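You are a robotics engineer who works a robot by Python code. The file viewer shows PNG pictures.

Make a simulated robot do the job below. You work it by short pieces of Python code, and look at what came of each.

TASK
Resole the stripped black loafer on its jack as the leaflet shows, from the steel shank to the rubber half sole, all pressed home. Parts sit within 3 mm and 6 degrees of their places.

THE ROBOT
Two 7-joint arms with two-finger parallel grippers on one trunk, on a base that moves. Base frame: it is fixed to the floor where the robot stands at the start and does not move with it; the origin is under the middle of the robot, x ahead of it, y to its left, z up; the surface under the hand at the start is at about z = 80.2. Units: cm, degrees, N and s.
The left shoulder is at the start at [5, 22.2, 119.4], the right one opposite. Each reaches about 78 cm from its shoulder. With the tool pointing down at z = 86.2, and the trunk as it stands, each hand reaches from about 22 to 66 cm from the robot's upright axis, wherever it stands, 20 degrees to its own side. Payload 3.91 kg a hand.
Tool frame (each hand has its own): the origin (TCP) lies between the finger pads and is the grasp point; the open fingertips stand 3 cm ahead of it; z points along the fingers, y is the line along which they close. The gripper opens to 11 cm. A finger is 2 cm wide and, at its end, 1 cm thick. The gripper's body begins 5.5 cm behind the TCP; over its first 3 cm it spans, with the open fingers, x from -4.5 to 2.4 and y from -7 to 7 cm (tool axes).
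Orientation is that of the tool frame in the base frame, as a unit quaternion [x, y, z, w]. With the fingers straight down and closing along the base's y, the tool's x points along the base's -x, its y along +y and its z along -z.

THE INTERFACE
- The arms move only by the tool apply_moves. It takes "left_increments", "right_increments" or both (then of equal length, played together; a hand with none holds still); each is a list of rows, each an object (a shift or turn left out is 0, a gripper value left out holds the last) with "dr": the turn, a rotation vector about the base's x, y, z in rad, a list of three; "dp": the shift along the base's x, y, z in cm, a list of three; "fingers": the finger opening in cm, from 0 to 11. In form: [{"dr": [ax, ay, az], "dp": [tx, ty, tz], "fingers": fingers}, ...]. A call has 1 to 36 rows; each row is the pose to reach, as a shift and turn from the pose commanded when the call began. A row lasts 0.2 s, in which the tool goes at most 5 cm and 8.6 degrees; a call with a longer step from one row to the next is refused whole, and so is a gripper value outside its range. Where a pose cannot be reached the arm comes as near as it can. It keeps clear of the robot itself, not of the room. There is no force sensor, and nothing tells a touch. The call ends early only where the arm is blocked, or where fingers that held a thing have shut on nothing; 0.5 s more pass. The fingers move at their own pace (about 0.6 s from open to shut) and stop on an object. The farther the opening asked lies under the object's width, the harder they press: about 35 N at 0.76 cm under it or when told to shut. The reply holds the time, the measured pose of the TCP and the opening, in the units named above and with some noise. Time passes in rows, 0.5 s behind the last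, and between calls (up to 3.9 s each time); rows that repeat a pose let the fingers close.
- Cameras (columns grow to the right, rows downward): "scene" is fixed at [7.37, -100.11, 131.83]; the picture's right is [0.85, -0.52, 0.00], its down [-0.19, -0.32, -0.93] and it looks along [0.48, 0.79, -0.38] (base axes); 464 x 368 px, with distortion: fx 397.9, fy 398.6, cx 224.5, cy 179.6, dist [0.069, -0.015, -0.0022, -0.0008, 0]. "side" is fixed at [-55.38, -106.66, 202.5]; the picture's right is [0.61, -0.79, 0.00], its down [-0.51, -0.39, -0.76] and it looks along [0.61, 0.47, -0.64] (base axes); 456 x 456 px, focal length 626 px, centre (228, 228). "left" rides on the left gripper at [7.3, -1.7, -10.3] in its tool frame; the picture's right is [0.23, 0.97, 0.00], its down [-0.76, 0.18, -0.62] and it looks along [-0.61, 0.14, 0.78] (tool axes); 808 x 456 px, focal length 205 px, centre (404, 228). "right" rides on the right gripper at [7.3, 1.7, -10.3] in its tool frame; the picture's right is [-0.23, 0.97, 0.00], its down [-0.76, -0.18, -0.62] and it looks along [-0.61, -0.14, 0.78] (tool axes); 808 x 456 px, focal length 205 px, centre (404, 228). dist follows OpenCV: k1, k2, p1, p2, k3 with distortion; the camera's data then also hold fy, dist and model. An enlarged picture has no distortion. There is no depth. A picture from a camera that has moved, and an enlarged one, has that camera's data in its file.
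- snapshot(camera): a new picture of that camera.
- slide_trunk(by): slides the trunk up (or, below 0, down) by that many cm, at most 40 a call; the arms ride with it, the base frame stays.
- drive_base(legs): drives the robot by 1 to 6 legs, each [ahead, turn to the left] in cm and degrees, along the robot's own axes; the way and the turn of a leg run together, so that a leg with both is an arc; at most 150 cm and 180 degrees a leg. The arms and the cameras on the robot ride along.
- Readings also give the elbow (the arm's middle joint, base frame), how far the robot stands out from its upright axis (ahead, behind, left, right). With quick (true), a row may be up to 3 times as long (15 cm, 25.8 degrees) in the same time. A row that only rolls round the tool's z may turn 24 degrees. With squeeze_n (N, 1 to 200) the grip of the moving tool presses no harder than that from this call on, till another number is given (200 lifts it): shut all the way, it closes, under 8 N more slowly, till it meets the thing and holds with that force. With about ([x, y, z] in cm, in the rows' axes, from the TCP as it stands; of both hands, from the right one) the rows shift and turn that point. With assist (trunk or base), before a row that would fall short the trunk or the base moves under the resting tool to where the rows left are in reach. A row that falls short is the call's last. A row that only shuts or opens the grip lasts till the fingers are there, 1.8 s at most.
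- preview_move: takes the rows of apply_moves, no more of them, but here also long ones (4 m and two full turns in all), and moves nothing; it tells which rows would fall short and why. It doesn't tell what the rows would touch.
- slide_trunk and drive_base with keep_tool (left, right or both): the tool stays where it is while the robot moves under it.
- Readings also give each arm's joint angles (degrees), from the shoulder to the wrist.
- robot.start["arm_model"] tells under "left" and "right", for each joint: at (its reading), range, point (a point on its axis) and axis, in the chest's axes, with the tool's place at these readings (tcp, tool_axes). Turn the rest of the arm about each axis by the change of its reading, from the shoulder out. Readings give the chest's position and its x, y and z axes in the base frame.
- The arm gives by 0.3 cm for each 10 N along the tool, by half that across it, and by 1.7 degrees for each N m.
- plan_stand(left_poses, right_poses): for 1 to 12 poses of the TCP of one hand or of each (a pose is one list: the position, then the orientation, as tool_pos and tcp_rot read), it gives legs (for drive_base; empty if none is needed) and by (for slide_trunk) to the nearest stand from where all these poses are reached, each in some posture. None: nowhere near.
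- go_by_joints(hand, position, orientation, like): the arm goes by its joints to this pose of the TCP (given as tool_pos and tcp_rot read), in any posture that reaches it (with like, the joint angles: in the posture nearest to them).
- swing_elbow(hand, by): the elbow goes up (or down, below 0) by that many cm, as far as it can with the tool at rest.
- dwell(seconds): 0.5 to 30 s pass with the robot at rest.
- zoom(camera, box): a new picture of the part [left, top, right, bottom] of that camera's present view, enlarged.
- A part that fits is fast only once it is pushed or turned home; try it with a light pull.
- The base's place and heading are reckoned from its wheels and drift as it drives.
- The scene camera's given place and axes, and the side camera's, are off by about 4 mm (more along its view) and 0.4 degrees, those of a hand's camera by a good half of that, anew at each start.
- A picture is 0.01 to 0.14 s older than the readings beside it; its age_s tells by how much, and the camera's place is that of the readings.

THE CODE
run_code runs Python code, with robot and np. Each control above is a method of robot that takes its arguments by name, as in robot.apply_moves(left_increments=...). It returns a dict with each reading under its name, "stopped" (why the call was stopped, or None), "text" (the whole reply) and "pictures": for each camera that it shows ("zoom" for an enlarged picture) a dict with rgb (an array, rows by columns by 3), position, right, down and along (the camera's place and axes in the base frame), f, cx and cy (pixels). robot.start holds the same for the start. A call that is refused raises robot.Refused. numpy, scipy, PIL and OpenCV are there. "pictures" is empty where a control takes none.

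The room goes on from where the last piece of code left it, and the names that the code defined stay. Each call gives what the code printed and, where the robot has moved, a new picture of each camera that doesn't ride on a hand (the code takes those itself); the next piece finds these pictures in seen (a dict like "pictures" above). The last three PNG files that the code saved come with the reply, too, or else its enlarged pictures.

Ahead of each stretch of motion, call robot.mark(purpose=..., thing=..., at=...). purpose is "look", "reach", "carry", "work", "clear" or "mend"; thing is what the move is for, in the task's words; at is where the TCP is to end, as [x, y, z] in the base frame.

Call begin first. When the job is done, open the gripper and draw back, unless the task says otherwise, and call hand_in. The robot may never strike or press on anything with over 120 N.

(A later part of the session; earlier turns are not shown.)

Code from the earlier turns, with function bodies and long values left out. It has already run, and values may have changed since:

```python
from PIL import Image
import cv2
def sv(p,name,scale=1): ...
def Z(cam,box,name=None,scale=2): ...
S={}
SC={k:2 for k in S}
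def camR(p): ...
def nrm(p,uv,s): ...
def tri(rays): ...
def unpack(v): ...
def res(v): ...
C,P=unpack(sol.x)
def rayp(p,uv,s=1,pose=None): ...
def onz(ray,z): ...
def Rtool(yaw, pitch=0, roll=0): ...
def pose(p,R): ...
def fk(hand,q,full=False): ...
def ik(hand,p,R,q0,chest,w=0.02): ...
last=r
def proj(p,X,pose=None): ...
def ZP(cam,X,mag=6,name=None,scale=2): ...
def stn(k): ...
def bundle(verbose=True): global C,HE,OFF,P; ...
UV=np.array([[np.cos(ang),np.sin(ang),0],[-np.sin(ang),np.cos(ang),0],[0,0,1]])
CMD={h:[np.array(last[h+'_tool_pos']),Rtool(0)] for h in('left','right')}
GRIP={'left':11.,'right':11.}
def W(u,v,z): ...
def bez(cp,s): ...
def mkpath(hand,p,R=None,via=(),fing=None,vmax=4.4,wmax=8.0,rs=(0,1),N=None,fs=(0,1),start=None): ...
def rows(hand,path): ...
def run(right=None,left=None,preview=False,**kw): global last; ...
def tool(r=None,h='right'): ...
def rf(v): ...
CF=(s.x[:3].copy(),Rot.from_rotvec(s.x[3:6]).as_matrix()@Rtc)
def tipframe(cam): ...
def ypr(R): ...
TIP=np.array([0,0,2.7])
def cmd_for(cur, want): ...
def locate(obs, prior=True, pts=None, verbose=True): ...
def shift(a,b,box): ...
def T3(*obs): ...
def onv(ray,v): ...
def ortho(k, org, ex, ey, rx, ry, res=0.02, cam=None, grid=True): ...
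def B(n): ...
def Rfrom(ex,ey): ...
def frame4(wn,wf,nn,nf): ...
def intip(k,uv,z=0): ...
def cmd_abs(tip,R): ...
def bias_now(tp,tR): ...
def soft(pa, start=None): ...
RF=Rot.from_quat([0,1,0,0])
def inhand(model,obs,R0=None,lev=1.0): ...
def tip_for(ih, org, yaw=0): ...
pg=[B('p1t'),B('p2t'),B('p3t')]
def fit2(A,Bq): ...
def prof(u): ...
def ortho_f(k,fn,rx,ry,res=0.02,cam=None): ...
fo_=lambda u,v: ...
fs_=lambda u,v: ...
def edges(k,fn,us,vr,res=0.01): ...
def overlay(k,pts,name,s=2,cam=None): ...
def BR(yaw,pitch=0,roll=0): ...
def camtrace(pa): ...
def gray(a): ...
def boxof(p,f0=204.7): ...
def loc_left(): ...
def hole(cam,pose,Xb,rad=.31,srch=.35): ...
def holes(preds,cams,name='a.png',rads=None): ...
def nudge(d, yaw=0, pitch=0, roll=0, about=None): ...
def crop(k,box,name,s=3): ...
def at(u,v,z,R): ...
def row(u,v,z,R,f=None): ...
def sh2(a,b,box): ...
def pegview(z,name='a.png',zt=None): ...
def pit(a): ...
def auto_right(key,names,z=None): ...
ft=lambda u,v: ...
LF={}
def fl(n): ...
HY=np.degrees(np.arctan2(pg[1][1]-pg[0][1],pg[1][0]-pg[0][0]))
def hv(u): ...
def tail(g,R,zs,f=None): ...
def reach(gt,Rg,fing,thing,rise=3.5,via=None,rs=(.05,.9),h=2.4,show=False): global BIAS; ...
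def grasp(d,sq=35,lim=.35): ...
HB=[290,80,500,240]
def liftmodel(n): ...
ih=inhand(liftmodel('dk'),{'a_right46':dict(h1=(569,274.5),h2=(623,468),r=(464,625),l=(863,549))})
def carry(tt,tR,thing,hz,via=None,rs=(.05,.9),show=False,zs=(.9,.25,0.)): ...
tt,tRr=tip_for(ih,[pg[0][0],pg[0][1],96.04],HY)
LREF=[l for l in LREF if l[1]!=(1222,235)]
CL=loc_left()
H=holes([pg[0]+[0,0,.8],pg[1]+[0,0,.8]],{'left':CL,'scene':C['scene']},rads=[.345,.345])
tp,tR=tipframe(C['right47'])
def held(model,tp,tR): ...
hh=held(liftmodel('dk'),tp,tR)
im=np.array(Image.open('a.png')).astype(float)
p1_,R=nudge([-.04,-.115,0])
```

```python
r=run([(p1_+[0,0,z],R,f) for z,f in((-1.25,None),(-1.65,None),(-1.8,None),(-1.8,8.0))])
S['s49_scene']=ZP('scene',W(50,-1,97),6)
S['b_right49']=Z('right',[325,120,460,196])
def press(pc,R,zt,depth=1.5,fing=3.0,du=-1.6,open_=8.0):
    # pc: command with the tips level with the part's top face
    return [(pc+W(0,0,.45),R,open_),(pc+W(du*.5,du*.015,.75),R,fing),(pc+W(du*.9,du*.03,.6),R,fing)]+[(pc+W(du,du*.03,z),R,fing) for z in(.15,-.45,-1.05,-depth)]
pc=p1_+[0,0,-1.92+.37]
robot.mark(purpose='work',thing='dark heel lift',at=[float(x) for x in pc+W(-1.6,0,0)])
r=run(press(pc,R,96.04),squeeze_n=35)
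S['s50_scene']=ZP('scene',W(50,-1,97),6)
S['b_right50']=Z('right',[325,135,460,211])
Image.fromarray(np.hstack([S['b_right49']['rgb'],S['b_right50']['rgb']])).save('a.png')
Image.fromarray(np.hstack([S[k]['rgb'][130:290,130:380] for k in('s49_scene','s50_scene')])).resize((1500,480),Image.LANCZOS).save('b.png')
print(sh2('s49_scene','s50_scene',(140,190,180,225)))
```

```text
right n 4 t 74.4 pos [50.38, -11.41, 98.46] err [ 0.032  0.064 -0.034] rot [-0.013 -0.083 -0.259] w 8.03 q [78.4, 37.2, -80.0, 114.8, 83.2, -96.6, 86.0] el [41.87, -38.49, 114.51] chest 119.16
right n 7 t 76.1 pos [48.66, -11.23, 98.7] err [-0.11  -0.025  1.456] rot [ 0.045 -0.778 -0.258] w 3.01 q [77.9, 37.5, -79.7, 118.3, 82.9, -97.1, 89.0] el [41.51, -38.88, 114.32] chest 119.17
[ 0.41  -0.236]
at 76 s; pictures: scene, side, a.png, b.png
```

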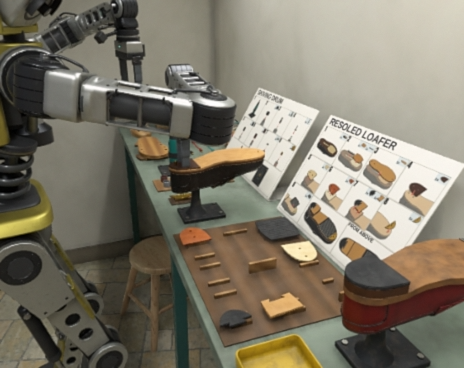

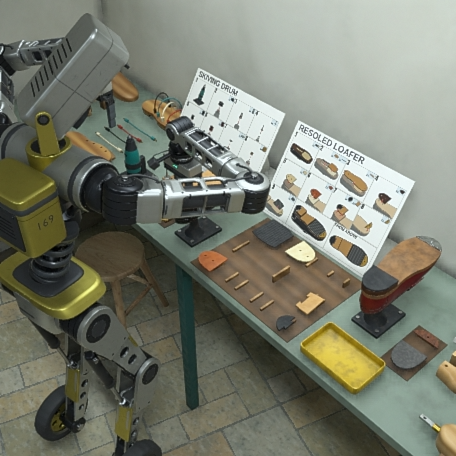

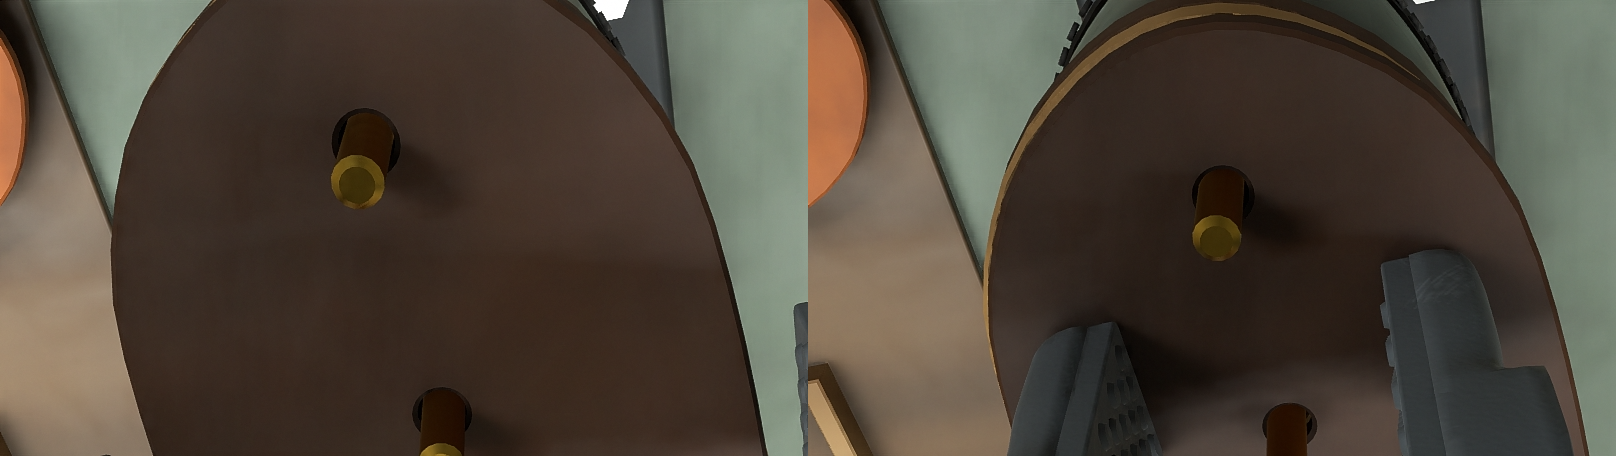

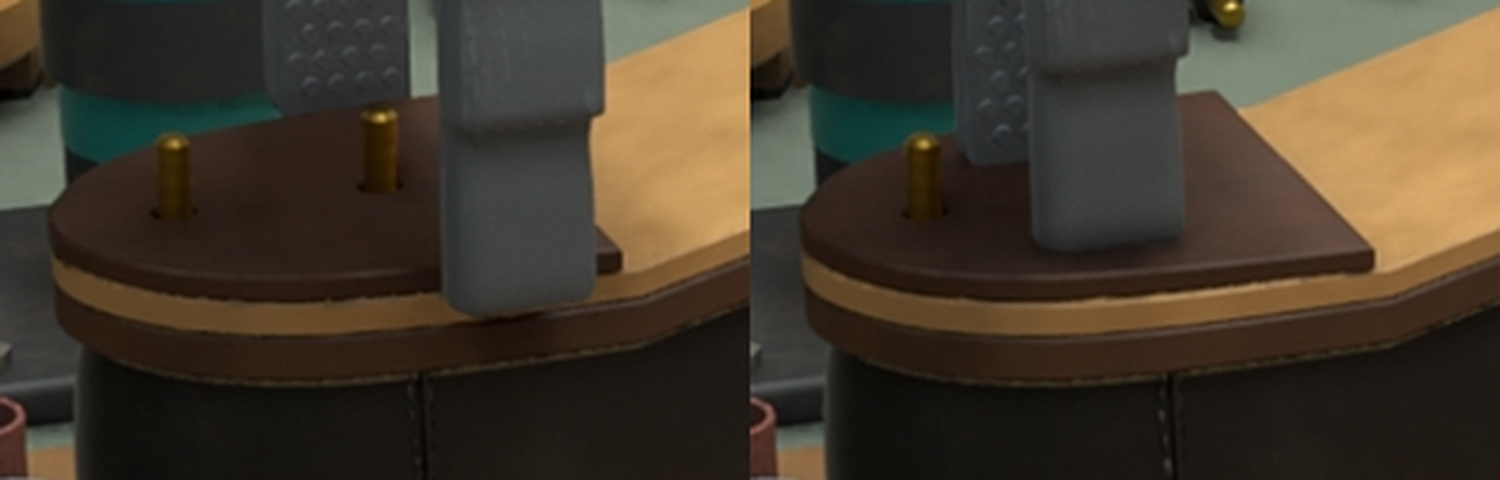

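```python
r=run([(pc+W(-1.6,-.05,.4),R,3.0),(pc+W(-.8,-.02,.6),R,8.0),(pc+W(0,0,.45),R,8.0),(pc+W(0,0,.05),R,8.0),(pc+W(0,0,-.24),R,8.0)])
r=run([(pc+W(0,0,-.24),R,0.0)],squeeze_n=2)
S['s51_scene']=ZP('scene',W(50,-1,97),6)
r=run([(pc+W(0,0,z),R,None) for z in(-.12,-.04,-.02,-.01)])
S['s52_scene']=ZP('scene',W(50,-1,97),6)
Image.fromarray(np.hstack([S[k]['rgb'][130:290,130:380] for k in('s51_scene','s52_scene')])).resize((1500,480),Image.LANCZOS).save('b.png')
print(sh2('s51_scene','s52_scene',(140,175,180,205)),sh2('s51_scene','s52_scene',(270,140,340,185)))
```

```text
right n 5 t 77.4 pos [50.51, -11.41, 98.67] err [0.162 0.064 0.166] rot [ 0.111  0.021 -0.259] w 7.98 q [78.0, 37.0, -79.3, 114.4, 83.3, -97.2, 85.8] el [41.93, -38.38, 114.34] chest 119.09
right n 1 t 78.4 pos [50.5, -11.41, 98.68] err [0.152 0.064 0.176] rot [ 0.12   0.136 -0.259] w 7.22 q [78.0, 37.0, -79.3, 114.4, 83.3, -97.2, 85.7] el [41.93, -38.38, 114.34] chest 119.09
right n 4 t 79.3 pos [50.41, -11.49, 98.73] err [ 0.062 -0.016 -0.004] rot [ 0.12   0.136 -0.259] w 7.22 q [78.1, 37.1, -79.2, 114.6, 83.5, -97.3, 85.8] el [41.78, -38.88, 114.41] chest 119.09
[-0.125 -0.211] [-0.487 -2.62 ]
at 79 s; pictures: scene, side, b.png
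```

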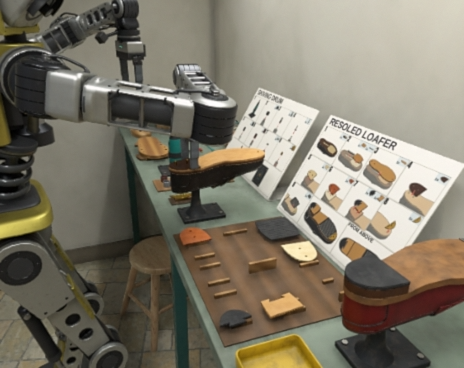

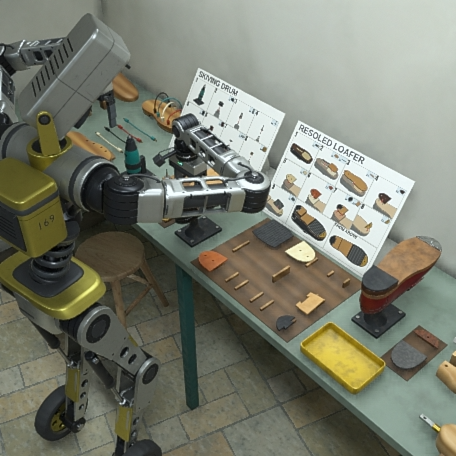

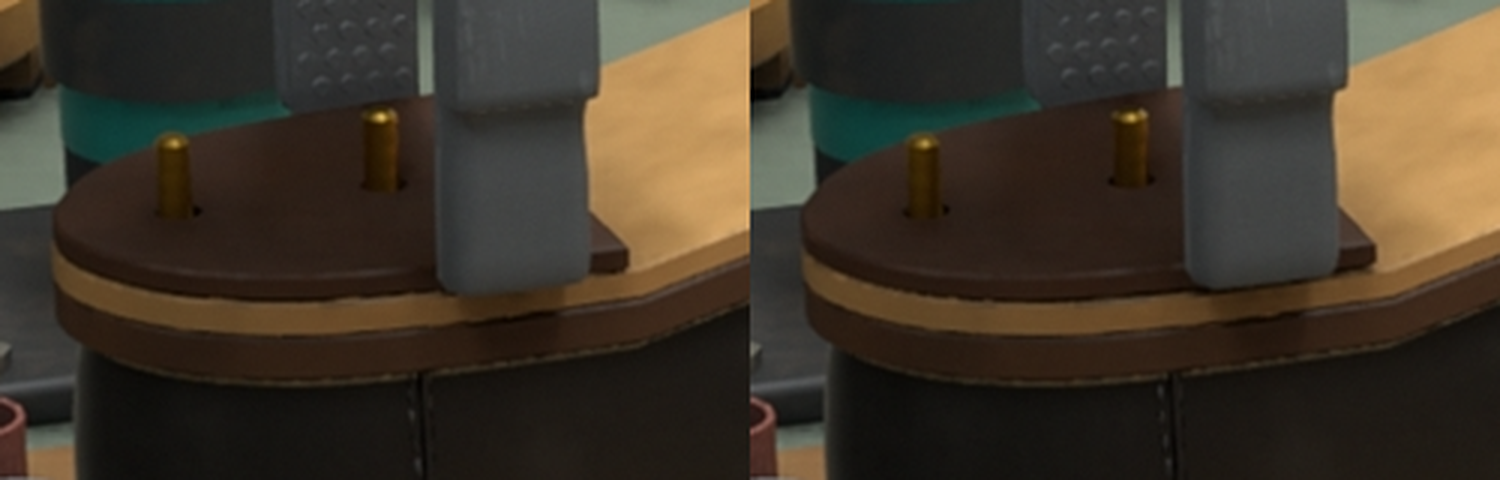

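```python
robot.mark(purpose='clear',thing='dark heel lift',at=[float(x) for x in pc+[0,0,2.5]])
r=run([(pc+W(0,0,-.22),R,8.2)],squeeze_n=25)
gb=fl('cr')(np.array([51.5]),np.array([hv(51.5)]))[0]; gb[2]=LF['cr']['z']-0.26; gt=UV.T@gb; Rg=BR(LF['cr']['th']+HY); print(gb)
r=reach(gt,Rg,8.1,'cream heel lift',rise=2.8,via=lambda a,b:[a+W(1,-6,4),b+W(-3,3,16),b+W(-.5,0,6)])
S['a_right53']=Z('right',[135,0,673,304],'a.png')
```

```text
right n 1 t 80.0 pos [50.51, -11.5, 98.71] err [ 0.162 -0.026  0.186] rot [ 0.111  0.021 -0.259] w 8.2 q [78.0, 37.1, -79.3, 114.5, 83.3, -97.2, 85.8] el [41.71, -38.53, 114.15] chest 119.09
[ 70.282 -27.391  81.664]
right n 18 t 83.9 pos [63.72, -40.97, 84.27] err [ 0.072 -0.041 -0.094] rot [0.02  0.161 0.098] w 8.2 q [65.2, 50.2, -79.5, 60.8, 80.5, -74.9, -65.2] el [35.85, -43.89, 111.08] chest 119.52
at 84 s; pictures: scene, side, a.png
```

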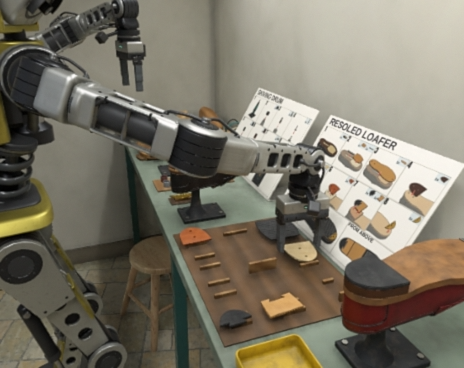

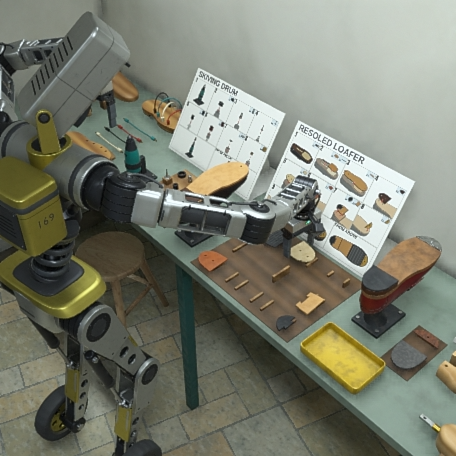

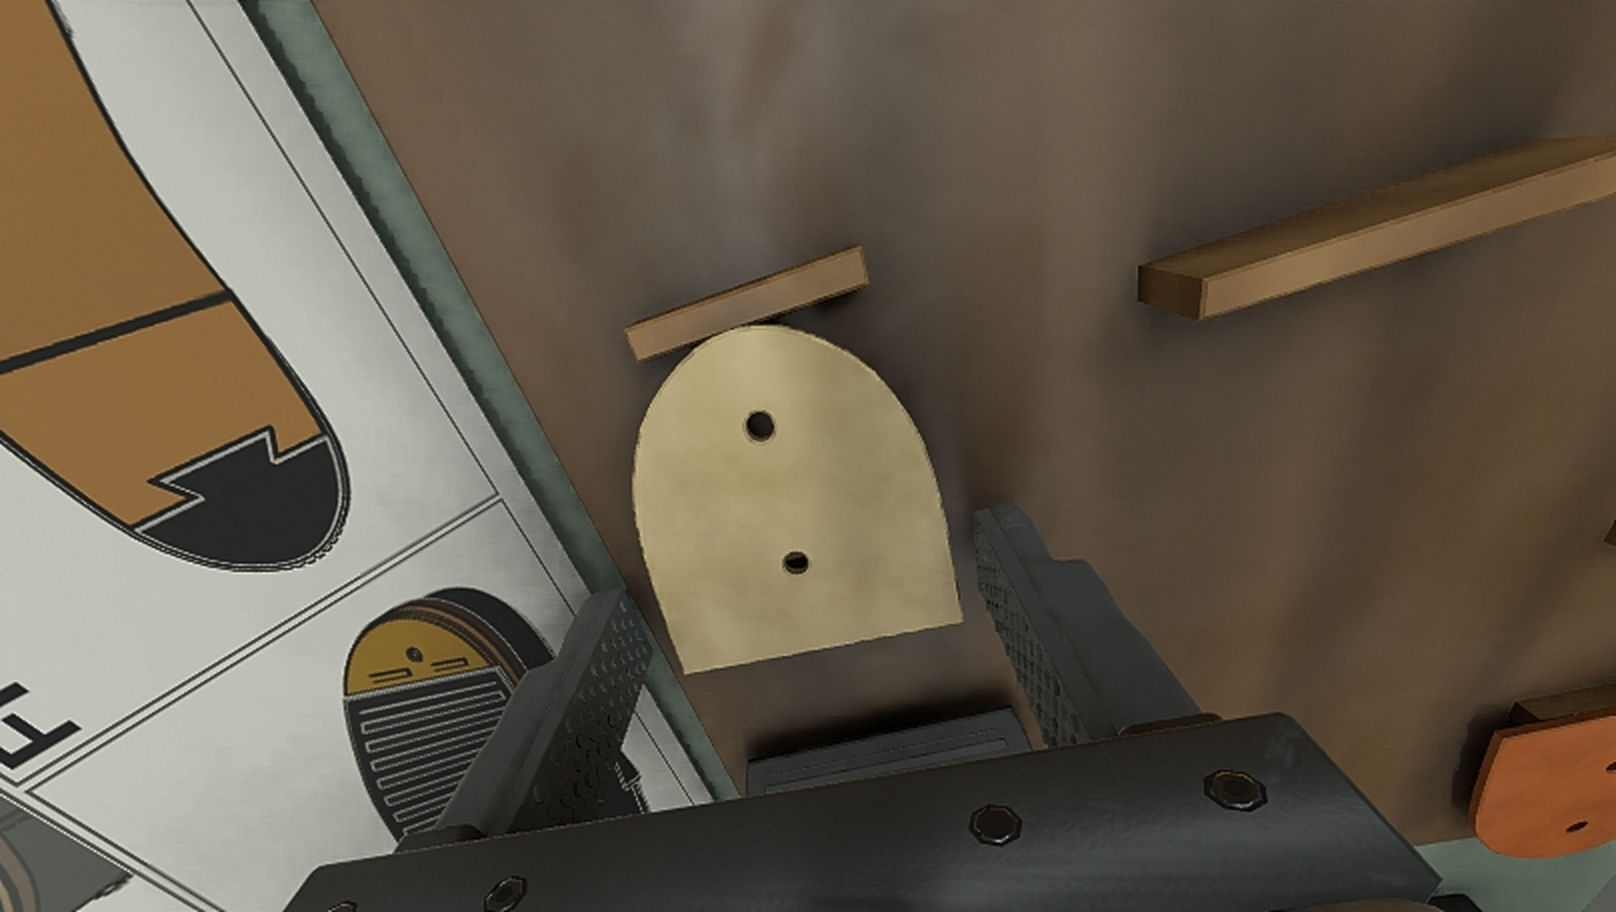

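```python
C['right53']=locate({'a_right53':dict(cr_h1=(760,426.5),cr_h2=(795.5,563),cr_cf=(685,674),cr_cn=(963,621),or_h1=(1577,826),hs_rn=(1009,709))})
tp,tR=tipframe(C['right53']); print(UV@(tp-gt),ypr(tR),ypr(Rg)); bias_now(tp,tR)
r=grasp(gt-tp,25)
S['a_right54']=Z('right',HB,'a.png',1.5);SC['a_right54']=1.5
```

```text
loc d [-0.013  0.047  0.117] [0.062 0.058 0.05 ] res {'cr_h1': 0.2, 'cr_h2': 0.9, 'cr_cf': 0.2, 'cr_cn': 1.8, 'or_h1': 0.4, 'hs_rn': 1.4}
[0.096 0.07  0.021] [75.442 -0.013  0.06 ] [75.221 -0.     0.   ]
bias [-0.104  0.22   0.021] [-0.01   0.06  -0.079]
right n 2 t 85.0 pos [63.56, -40.91, 84.42] err [0.02  0.069 0.077] rot [0.    0.    0.098] w 7.01 q [65.1, 50.7, -79.4, 61.5, 80.5, -74.8, -65.1] el [35.77, -44.33, 111.43] chest 119.52
at 85 s; pictures: scene, side, a.png
```

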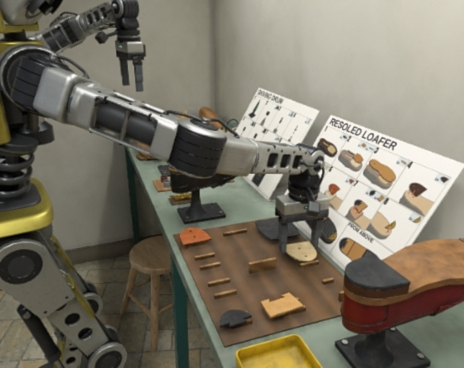

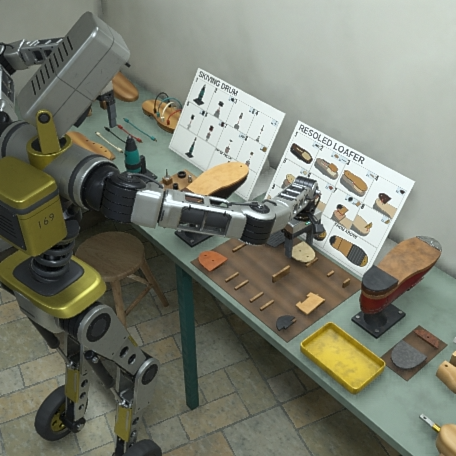

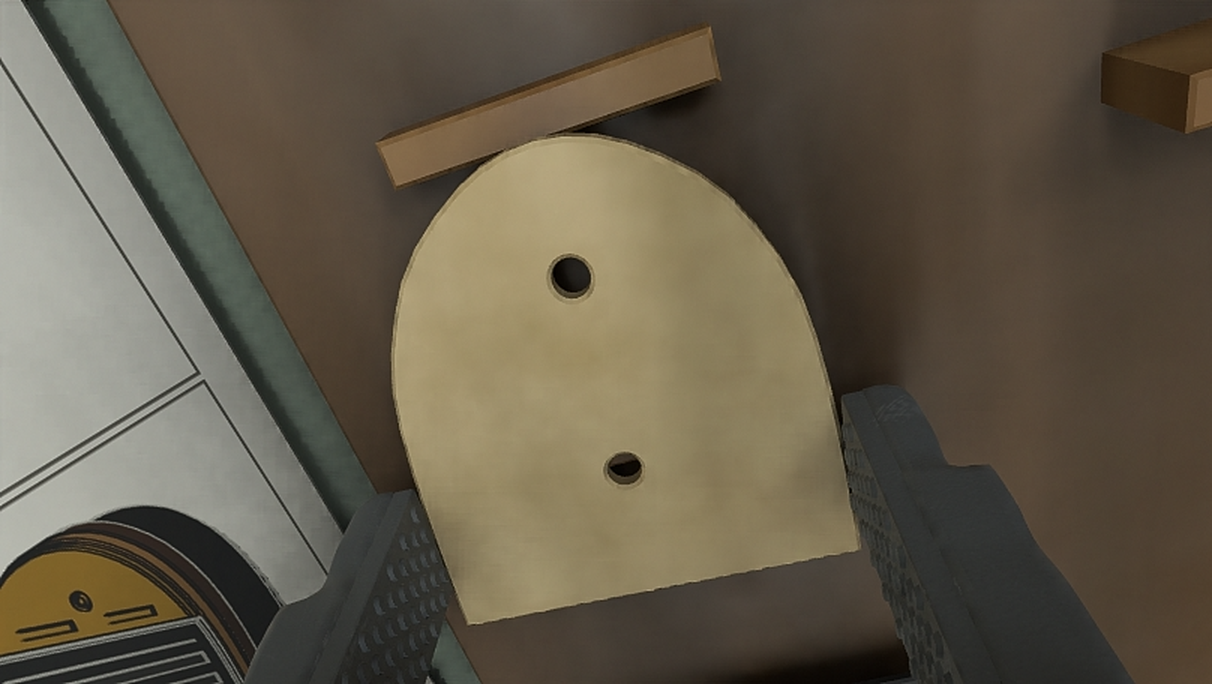

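```python
LM=liftmodel('cr')
ih=inhand(LM,{'a_right54':dict(h1=(571,277.5),h2=(624,469),r=(468,625),l=(860,549))})
BIAS=W(-0.085,0.25,-0.02)
tt,tRr=tip_for(ih,[pg[0][0],pg[0][1],96.44],HY); print(UV@tt,ypr(tRr))
r=carry(tt,tRr,'cream heel lift',1.4,via=lambda a,b:[a+W(-1,0,12),a+W(-6,2,24),b+W(2,-4,5)])
def through(dz,name='b.png'):
    # view at the pegs' tops, centred straight under each hole
    ims=[];T,Rt=tool()
    for n in('h1','h2'):
        S['t_right']=ZP('right',T+Rt.apply(TIP+ih[1].apply(LM[n])+ih[0]),6); g=(np.arange(-200,200)+.5)*.004;U,V=np.meshgrid(g,-g)
        X=ih[1].apply(np.c_[U.ravel(),V.ravel(),0*U.ravel()-dz]+LM[n])+ih[0]
        uv=proj(S['t_right'],X,CF).reshape(400,400,2).astype(np.float32)-.5
        im=cv2.remap(S['t_right']['rgb'],uv[...,0],uv[...,1],cv2.INTER_CUBIC); im=(255*(im/255.)**.55).astype(np.uint8)
        for t in np.linspace(0,6.28,30):
            cv2.circle(im,(int(200+40*np.cos(t)),int(200+40*np.sin(t))),1,(0,255,255),-1)
        ims.append(im)
    Image.fromarray(np.hstack(ims)).save(name)
CL=loc_left()
H=holes([pg[0]+[0,0,.7],pg[1]+[0,0,.7]],{'left':CL,'scene':C['scene']},rads=[.345,.345]); print(H-np.array(pg[:2]))
through((H-np.array(pg[:2]))[:,2].mean())
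```

```text
tip in part [ 3.749 -0.007 -0.312] rot [-0.173 -0.204  0.021] res {'h1': 0.3, 'h2': 0.6, 'r': 0.2, 'l': 0.1}
[51.466 -1.045 96.128] [-9.777 -0.204  0.173]
right n 18 t 89.1 pos [50.31, -11.3, 100.47] err [0.024 0.169 0.222] rot [-0.185  0.057 -0.278] w 7.01 q [80.7, 37.2, -79.4, 115.3, 85.4, -97.6, 86.6] el [41.96, -38.61, 115.6] chest 119.41
left cam 6 [ 0.058  0.419 -0.332] [-0.626  0.053  0.037] max res 2.7
hole [47.737 -1.081 97.914] miss [0. 0.]
hole [50.836 -0.966 97.948] miss [0. 0.]
[[0.019 0.065 0.765]
 [0.025 0.091 0.791]]
at 89 s; pictures: scene, side, a.png, b.png
```

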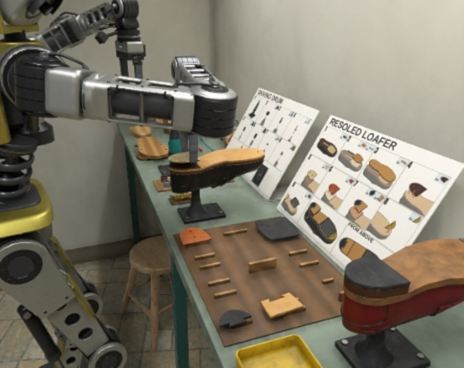

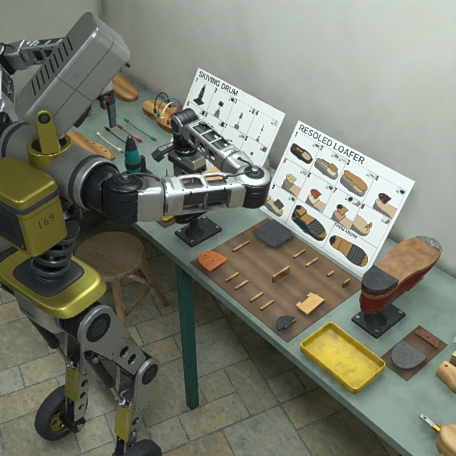

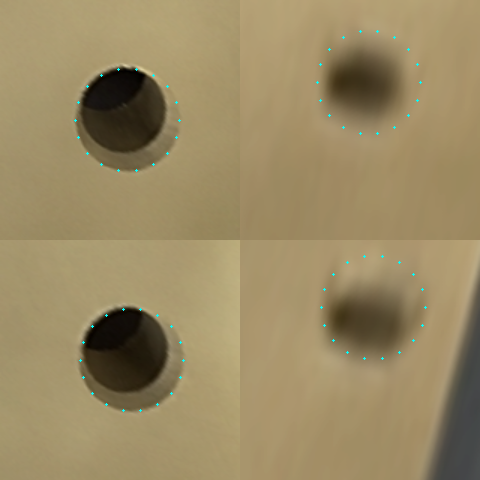

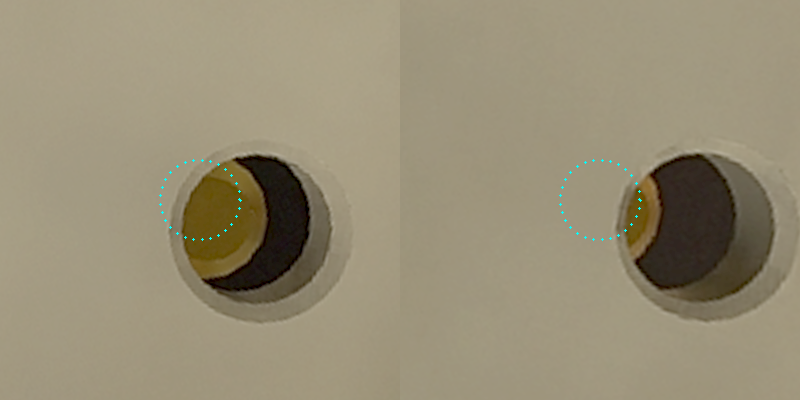

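```python
p1_,R=nudge([0.0,-.065,0])
r=run([(p1_+[0,0,z],R,None) for z in(-.1,-.3,-.6,-1.0,-1.3)])
S['b_right55']=Z('right',[325,120,460,196],'a.png',1)
```

```text
right n 5 t 90.6 pos [50.3, -11.32, 98.95] err [0.027 0.212 0.002] rot [-0.194 -0.058 -0.164] w 7.01 q [79.0, 37.5, -80.5, 115.4, 83.3, -96.2, 86.3] el [41.68, -38.63, 114.93] chest 119.41
at 91 s; pictures: scene, side, a.png
```

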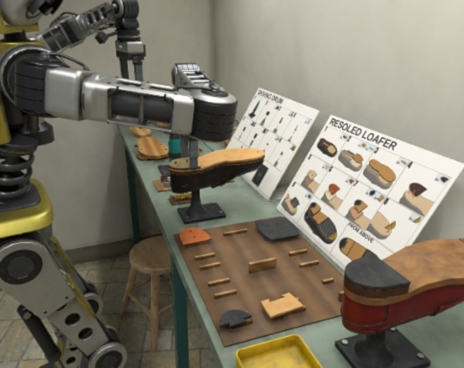

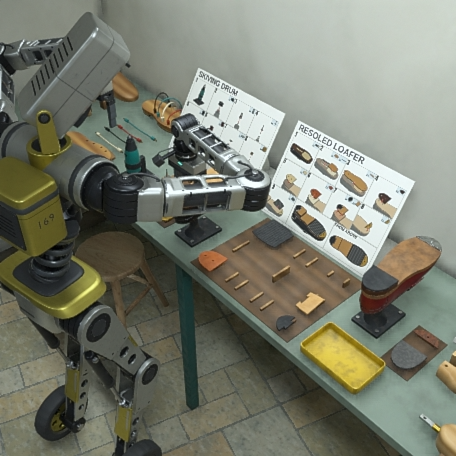

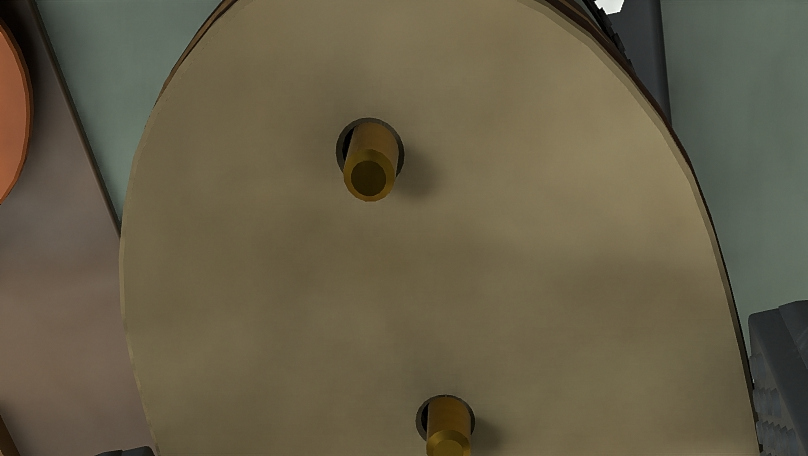

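```python
pc=p1_+[0,0,-1.46+.31]
robot.mark(purpose='work',thing='cream heel lift',at=[float(x) for x in pc+W(-1.6,0,0)])
r=run([(p1_+[0,0,-1.3],R,7.9)]+press(pc,R,96.44,open_=7.9),squeeze_n=35)
S['s56_scene']=ZP('scene',W(50,-1,97),6); crop('s56_scene',(130,130,380,290),'c.png',3)
gb=fl('or')(np.array([51.5]),np.array([hv(51.5)]))[0]; gb[2]=LF['or']['z']-0.22; gt=UV.T@gb; Rg=BR(LF['or']['th']+HY,-6); print(gb)
vo=lambda a,b:[a+W(0,-4,3),b+W(0,-2,17),b+W(0,-1.5,7)]
reach(gt,Rg,8.2,'orange heel lift',rise=3.5,via=vo,show=True)
g,R_=cmd_abs(gt,Rg); run([(g+[0,0,12],R_,None),(g,R_,None)],preview=True)
print(ik('right',g,R_,np.array([60,70,-85,120,68,-70,150.]),(np.array([12.4,0,119.4]),0)))
```

```text
right n 8 t 92.7 pos [48.75, -10.99, 99.16] err [0.055 0.273 1.562] rot [-0.347 -0.505 -0.165] w 3.03 q [78.5, 37.5, -80.2, 118.4, 83.2, -96.7, 89.2] el [41.49, -39.01, 114.56] chest 119.55
[ 48.639 -15.42   81.715]
[[ 50.   -1.4  98.4  39.7   0.  112.6]
 [ 49.9  -2.5  99.   39.8  -0.9 113.3]
 [ 49.9  -3.6  99.4  40.   -1.2 113.7]
 [ 49.7  -5.6  99.8  40.4  -1.9 114.2]
 [ 49.6  -7.6  99.8  40.9  -2.8 114.3]
 [ 49.4  -9.7  99.5  41.6  -3.8 114.1]
 [ 49.3 -11.5  98.7  42.4  -4.7 113.4]
 [ 49.1 -13.2  97.6  43.4  -5.6 112.4]
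 [ 49.  -14.5  96.1  44.5  -6.3 111. ]
 [ 48.9 -15.4  94.3  45.7  -6.8 109.3]
 [ 48.9 -16.   92.3  47.   -7.1 107.4]
 [ 48.8 -16.2  90.1  48.3  -7.3 105.2]
 [ 48.8 -16.1  87.8  49.7  -7.3 103. ]
 [ 48.8 -15.8  85.6  50.1  -7.1 100.7]
 [ 48.8 -15.6  84.1  50.1  -6.8  99.3]
 [ 48.8 -15.6  82.9  50.1  -6.8  98.1]
 [ 48.8 -15.6  82.1  50.1  -6.8  97.3]
 [ 48.8 -15.6  81.7  50.1  -6.8  96.9]]
every row is in reach
(array([ 22.695,  62.566, -47.084, 122.272,  60.578, -81.634, 146.936]), np.float64(0.001683824155922527), array([ 24.46 , -47.958, 106.074]))
at 93 s; pictures: scene, side, c.png
```

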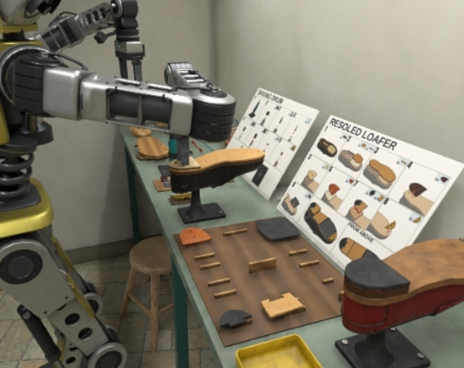

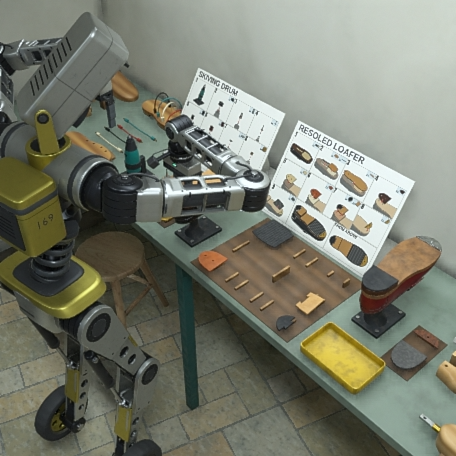

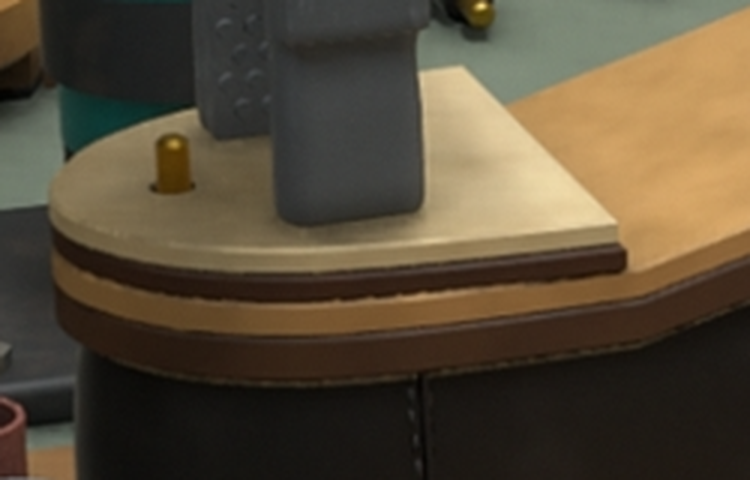

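```python
r=reach(gt,Rg,8.2,'orange heel lift',rise=3.5,via=vo)
S['a_right57']=Z('right',[135,0,673,304],'a.png')
```

```text
right n 18 t 96.7 pos [44.64, -25.15, 84.52] err [-0.12   0.046  0.12 ] rot [ 0.008 -0.075 -0.105] w 8.21 q [56.3, 68.1, -86.6, 122.0, 66.7, -68.1, 154.2] el [28.27, -48.94, 112.57] chest 119.43
at 97 s; pictures: scene, side, a.png
```

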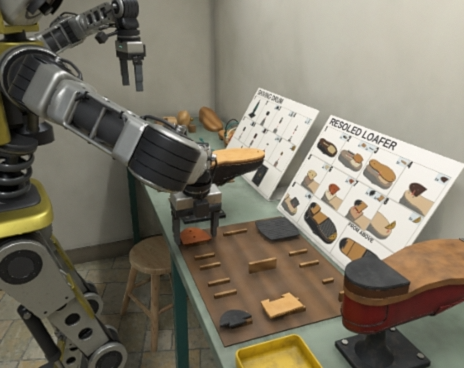

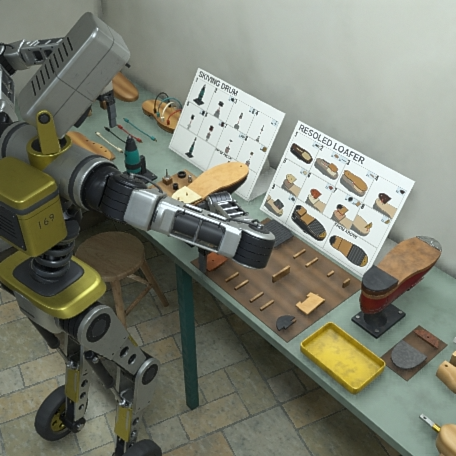

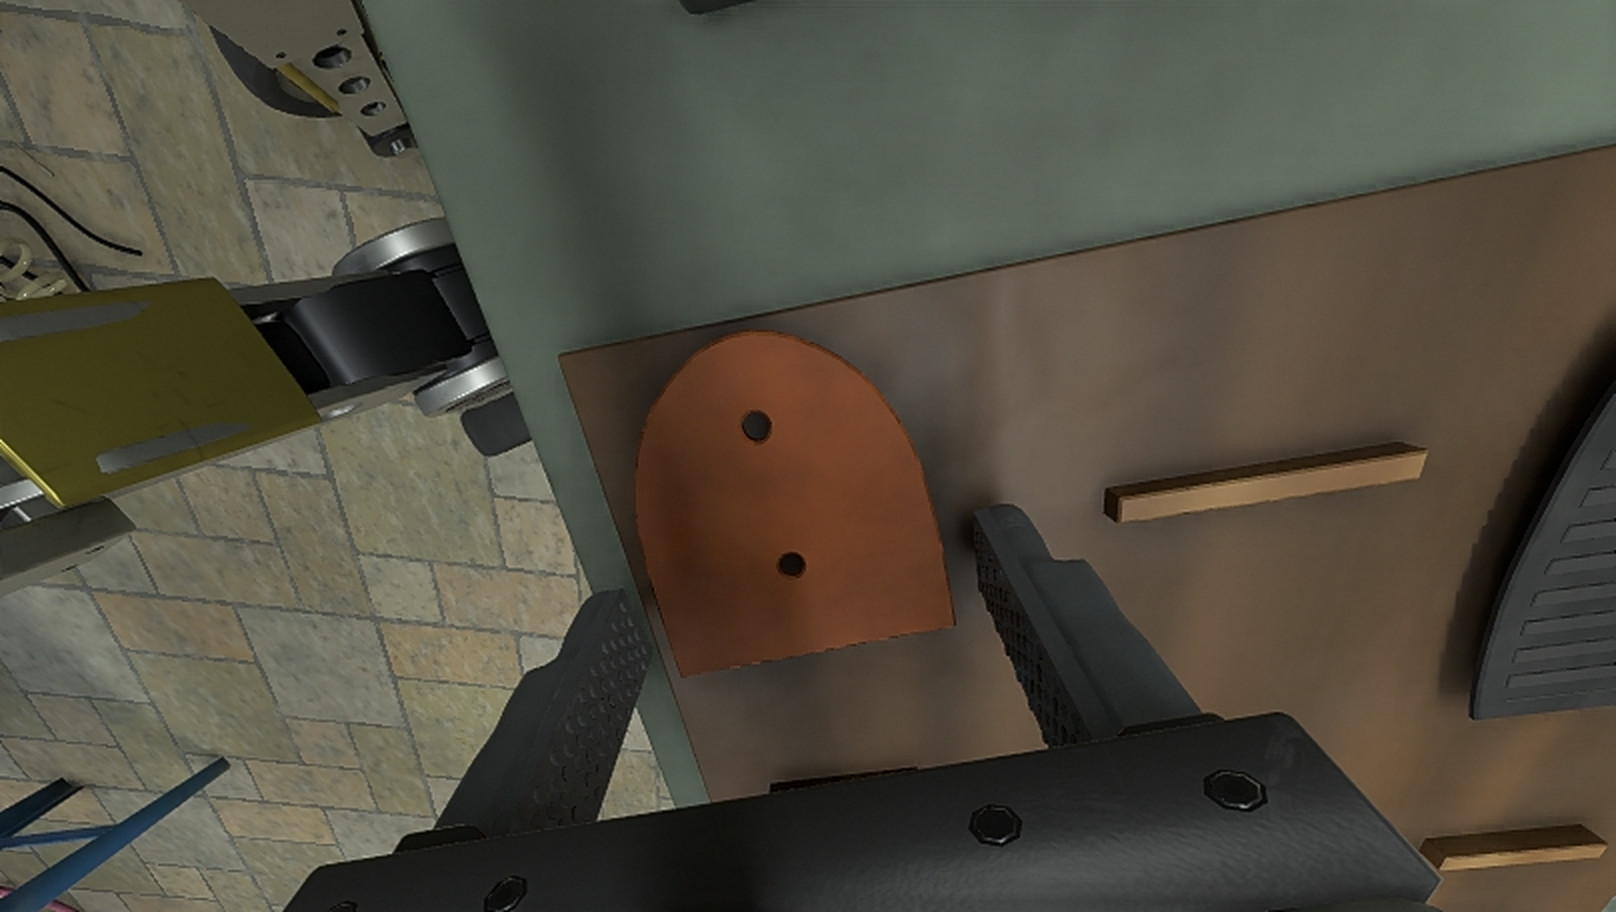

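```python
C['right57']=locate({'a_right57':dict(or_h1=(756,426),or_h2=(791,564),or_cn=(682,678),or_cf=(957,625),mat_nl=(558,355),hs_rn=(1475,720))})
tp,tR=tipframe(C['right57']); print(UV@(tp-gt),ypr(tR),ypr(Rg)); bias_now(tp,tR)
r=grasp((gt-tp)*.7,25)
S['a_right58']=Z('right',HB,'a.png',1.5);SC['a_right58']=1.5
```

```text
loc d [-0.067  0.063 -0.003] [ 0.014 -0.049 -0.01 ] res {'or_h1': 1.9, 'or_h2': 2.3, 'or_cn': 1.6, 'or_cf': 1.1, 'mat_nl': 0.7, 'hs_rn': 0.3}
[ 0.043  0.042 -0.012] [-97.9    -6.079   0.1  ] [-98.076  -6.      0.   ]
bias [-0.157  0.192 -0.012] [ 0.086 -0.094 -0.135]
right n 2 t 97.8 pos [44.64, -25.15, 84.51] err [-0.084  0.069  0.102] rot [ 0.008 -0.075 -0.105] w 6.97 q [56.3, 68.1, -86.6, 122.0, 66.7, -68.1, 154.2] el [28.27, -48.94, 112.57] chest 119.43
at 98 s; pictures: scene, side, a.png
```

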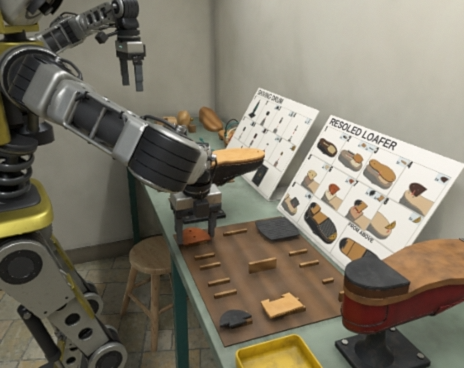

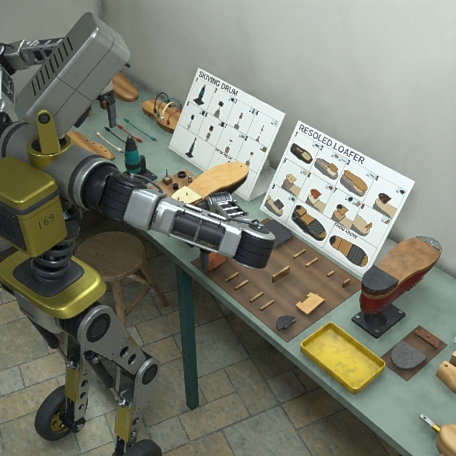

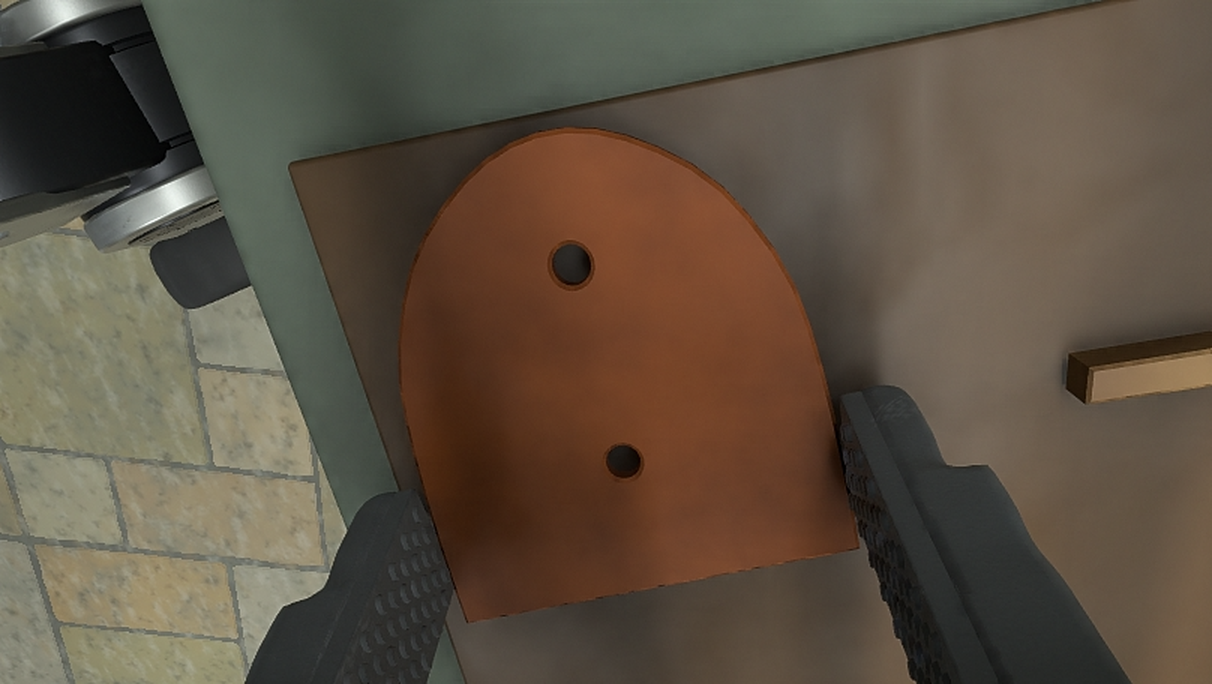

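```python
import inspect
print(tool(), CMD, GRIP)
```

```text
(array([ 44.64, -25.15,  84.51]), Rotation.from_matrix(array([[ 0.136,  0.991,  0.016],
                            [ 0.985, -0.137,  0.104],
                            [ 0.105,  0.001, -0.994]]))) {'left': [array([ 47.,  19., 114.]), Rotation.from_matrix(array([[-1.,  0.,  0.],
                            [ 0.,  1.,  0.],
                            [ 0.,  0., -1.]]))], 'right': [array([ 44.724, -25.219,  84.408]), Rotation.from_matrix(array([[ 0.135,  0.991,  0.014],
                            [ 0.985, -0.135,  0.104],
                            [ 0.105, -0.   , -0.995]]))]} {'left': 11.0, 'right': 0.0}
at 98 s; pictures: none, as the robot has not moved
```

```python
LM=liftmodel('or'); print(LM)
print(RF.as_matrix(), Rtool(0,0).as_matrix())
ih=inhand(LM,{'a_right58':dict(h1=(571,265),h2=(624.5,461),r=(468,622),l=(859,547))},R0=Rtool(0,-6).inv())
tt,tRr=tip_for(ih,[pg[0][0],pg[0][1],96.84],HY); print(UV@tt, ypr(tRr))
T,Rt=tool(); print(UV@(T+Rt.apply(TIP)),ypr(Rt))
carry(tt,tRr,'orange heel lift',1.0,show=True)
```

```text
{'h1': array([0., 0., 0.]), 'h2': array([3.096, 0.   , 0.   ]), 'r': array([ 5.474, -3.569, -0.06 ]), 'l': array([ 5.474,  3.569, -0.06 ])}
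[[-1.  0.  0.]
 [ 0.  1.  0.]
 [ 0.  0. -1.]] [[-1.  0.  0.]
 [ 0.  1.  0.]
 [ 0.  0. -1.]]
tip in part [ 3.768 -0.01  -0.216] rot [ 0.546 -0.87   0.342] res {'h1': 0.5, 'h2': 1.8, 'r': 0.4, 'l': 0.9}
[51.485 -1.048 96.624] [-10.16   -6.868  -0.553]
[ 48.716 -15.548  81.825] [-97.873  -6.018   0.074]
[[ 48.8 -15.6  82.9  50.1  -6.8  98.1]
 [ 48.8 -15.6  84.3  50.1  -6.8  99.5]
 [ 48.8 -15.6  86.7  49.6  -6.8 101.9]
 [ 48.8 -15.5  90.   48.4  -6.6 105.2]
 [ 48.8 -15.2  93.1  47.4  -6.5 108.3]
 [ 48.9 -14.7  95.9  46.4  -6.3 111.1]
 [ 49.1 -14.   98.2  45.5  -6.  113.4]
 [ 49.3 -13.1 100.1  44.7  -5.6 115.3]
 [ 49.6 -11.9 101.6  44.1  -5.1 116.8]
 [ 49.9 -10.5 102.5  43.6  -4.4 117.8]
 [ 50.3  -8.9 103.   43.3  -3.7 118.2]
 [ 50.7  -7.2 102.9  43.1  -3.  118.2]
 [ 51.   -5.5 102.5  43.   -2.3 117.8]
 [ 51.3  -3.8 101.6  42.9  -1.7 116.9]
 [ 51.5  -2.2 100.4  43.   -0.5 115.7]
 [ 51.6  -1.3  99.4  43.1   0.4 114.7]
 [ 51.6  -1.3  98.5  43.1   0.4 113.8]
 [ 51.6  -1.3  97.9  43.1   0.4 113.2]
 [ 51.6  -1.3  97.6  43.1   0.4 112.9]]
at 98 s; pictures: none, as the robot has not moved
```

```python
ih=inhand(LM,{'a_right58':dict(h1=(571,265),h2=(624.5,461),r=(468,622),l=(859,547))},R0=Rtool(0,-6.02).inv(),lev=.35)
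tt,tRr=tip_for(ih,[pg[0][0],pg[0][1]-.04,96.84],HY); print(UV@tt, ypr(tRr))
r=carry(tt,tRr,'orange heel lift',1.0)
CL=loc_left()
H=holes([pg[0]+[0,0,.7],pg[1]+[0,0,.7]],{'left':CL,'scene':C['scene']},rads=[.345,.345]); print(H-np.array(pg[:2]))
through(0.7)
S['a_right59']=Z('right',[135,0,673,304],'c.png',1.5); SC['a_right59']=1.5
```

```text
tip in part [ 3.78  -0.016 -0.24 ] rot [ 0.163 -0.104  0.267] res {'h1': 0.7, 'h2': 1.8, 'r': 0.6, 'l': 1.7}
[51.497 -1.094 96.6  ] [-10.041  -6.124  -0.165]
right n 19 t 102.0 pos [50.71, -11.63, 100.27] err [ 0.126 -0.076 -0.034] rot [ 0.082  0.068 -0.495] w 6.97 q [79.7, 36.5, -78.1, 110.1, 90.4, -99.1, 83.4] el [42.01, -38.35, 115.43] chest 119.44
left cam 6 [ 0.053  0.383 -0.297] [-0.556  0.054  0.025] max res 2.3
hole [47.72  -1.168 97.8  ] miss [0.007 0.007]
hole [50.831 -1.116 97.78 ] miss [0.004 0.004]
[[ 0.001 -0.022  0.651]
 [ 0.02  -0.059  0.623]]
at 102 s; pictures: scene, side, a.png, b.png, c.png
```

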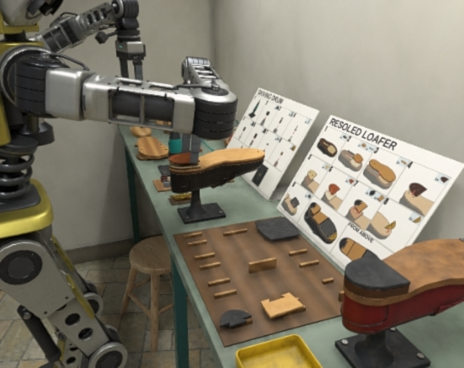

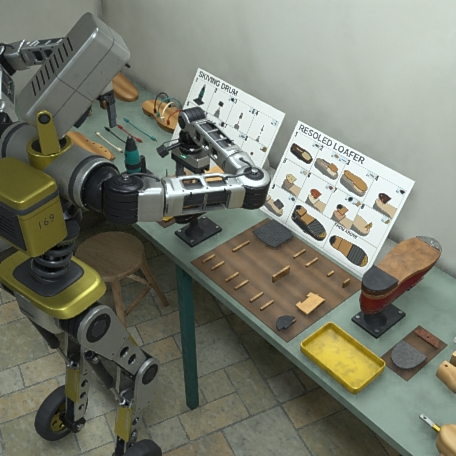

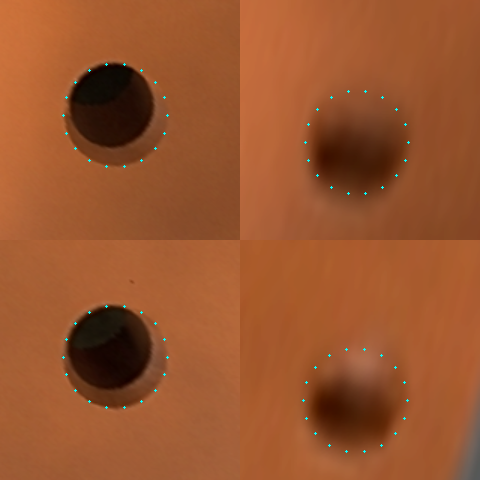

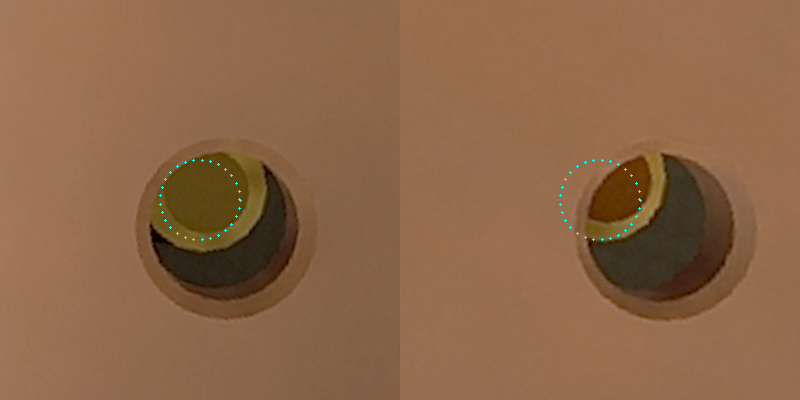

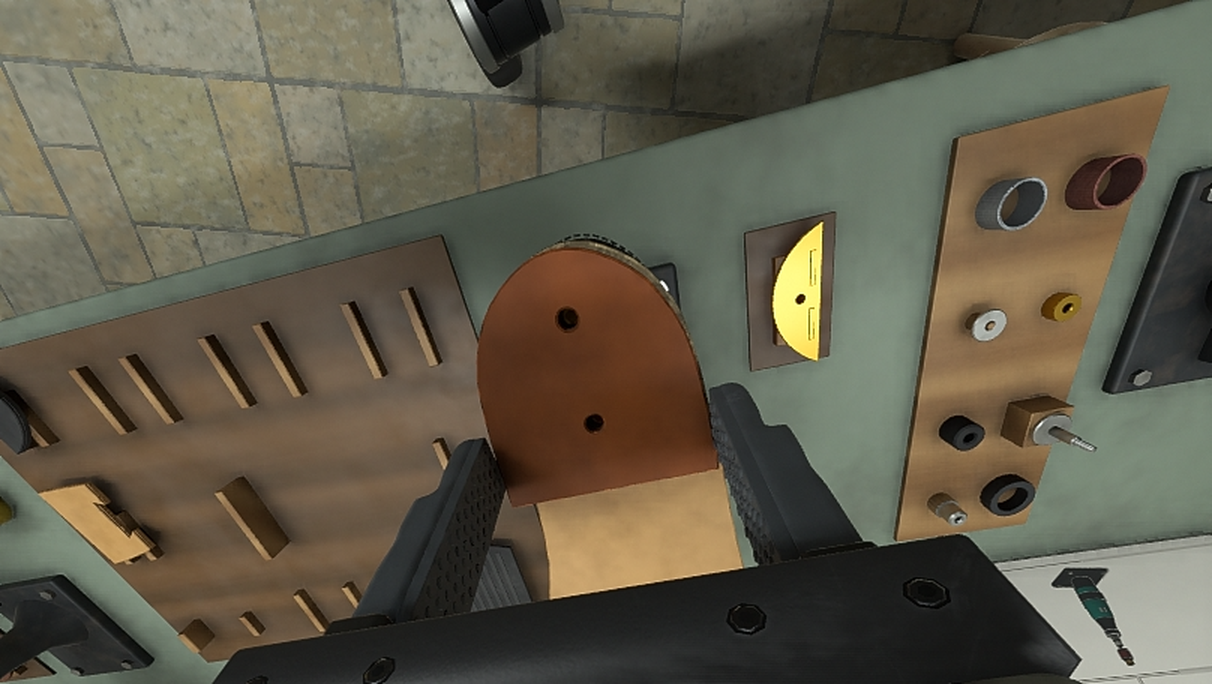

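```python
p,R=nudge([0,.02,0],yaw=.55,pitch=.2,about=H[0])
robot.mark(purpose='carry',thing='orange heel lift',at=[float(x) for x in p+[0,0,-1.0]])
r=run([(p+[0,0,-.12],R,None),(p+[0,0,-.55],R,None),(p+[0,0,-.9],R,None),(p+[0,0,-1.05],R,None)])
CL=loc_left()
S['a_right60']=Z('right',[135,0,673,304],'c.png',1.5); SC['a_right60']=1.5
S['a_left60']=ZP('left',W(49.7,-1,96.5),6,'a.png',1.5)
S['a_scene60']=ZP('scene',W(49.7,-1,96.5),8,'b.png',2)
```

```text
right n 4 t 103.1 pos [50.54, -11.37, 99.33] err [-0.046  0.124  0.061] rot [-0.101 -0.176 -0.236] w 6.96 q [78.8, 36.6, -78.8, 110.5, 88.8, -98.2, 82.7] el [42.11, -38.29, 114.97] chest 119.44
left cam 6 [ 0.116  0.532 -0.403] [-0.768  0.104  0.028] max res 3.1
at 103 s; pictures: scene, side, c.png, a.png, b.png
```

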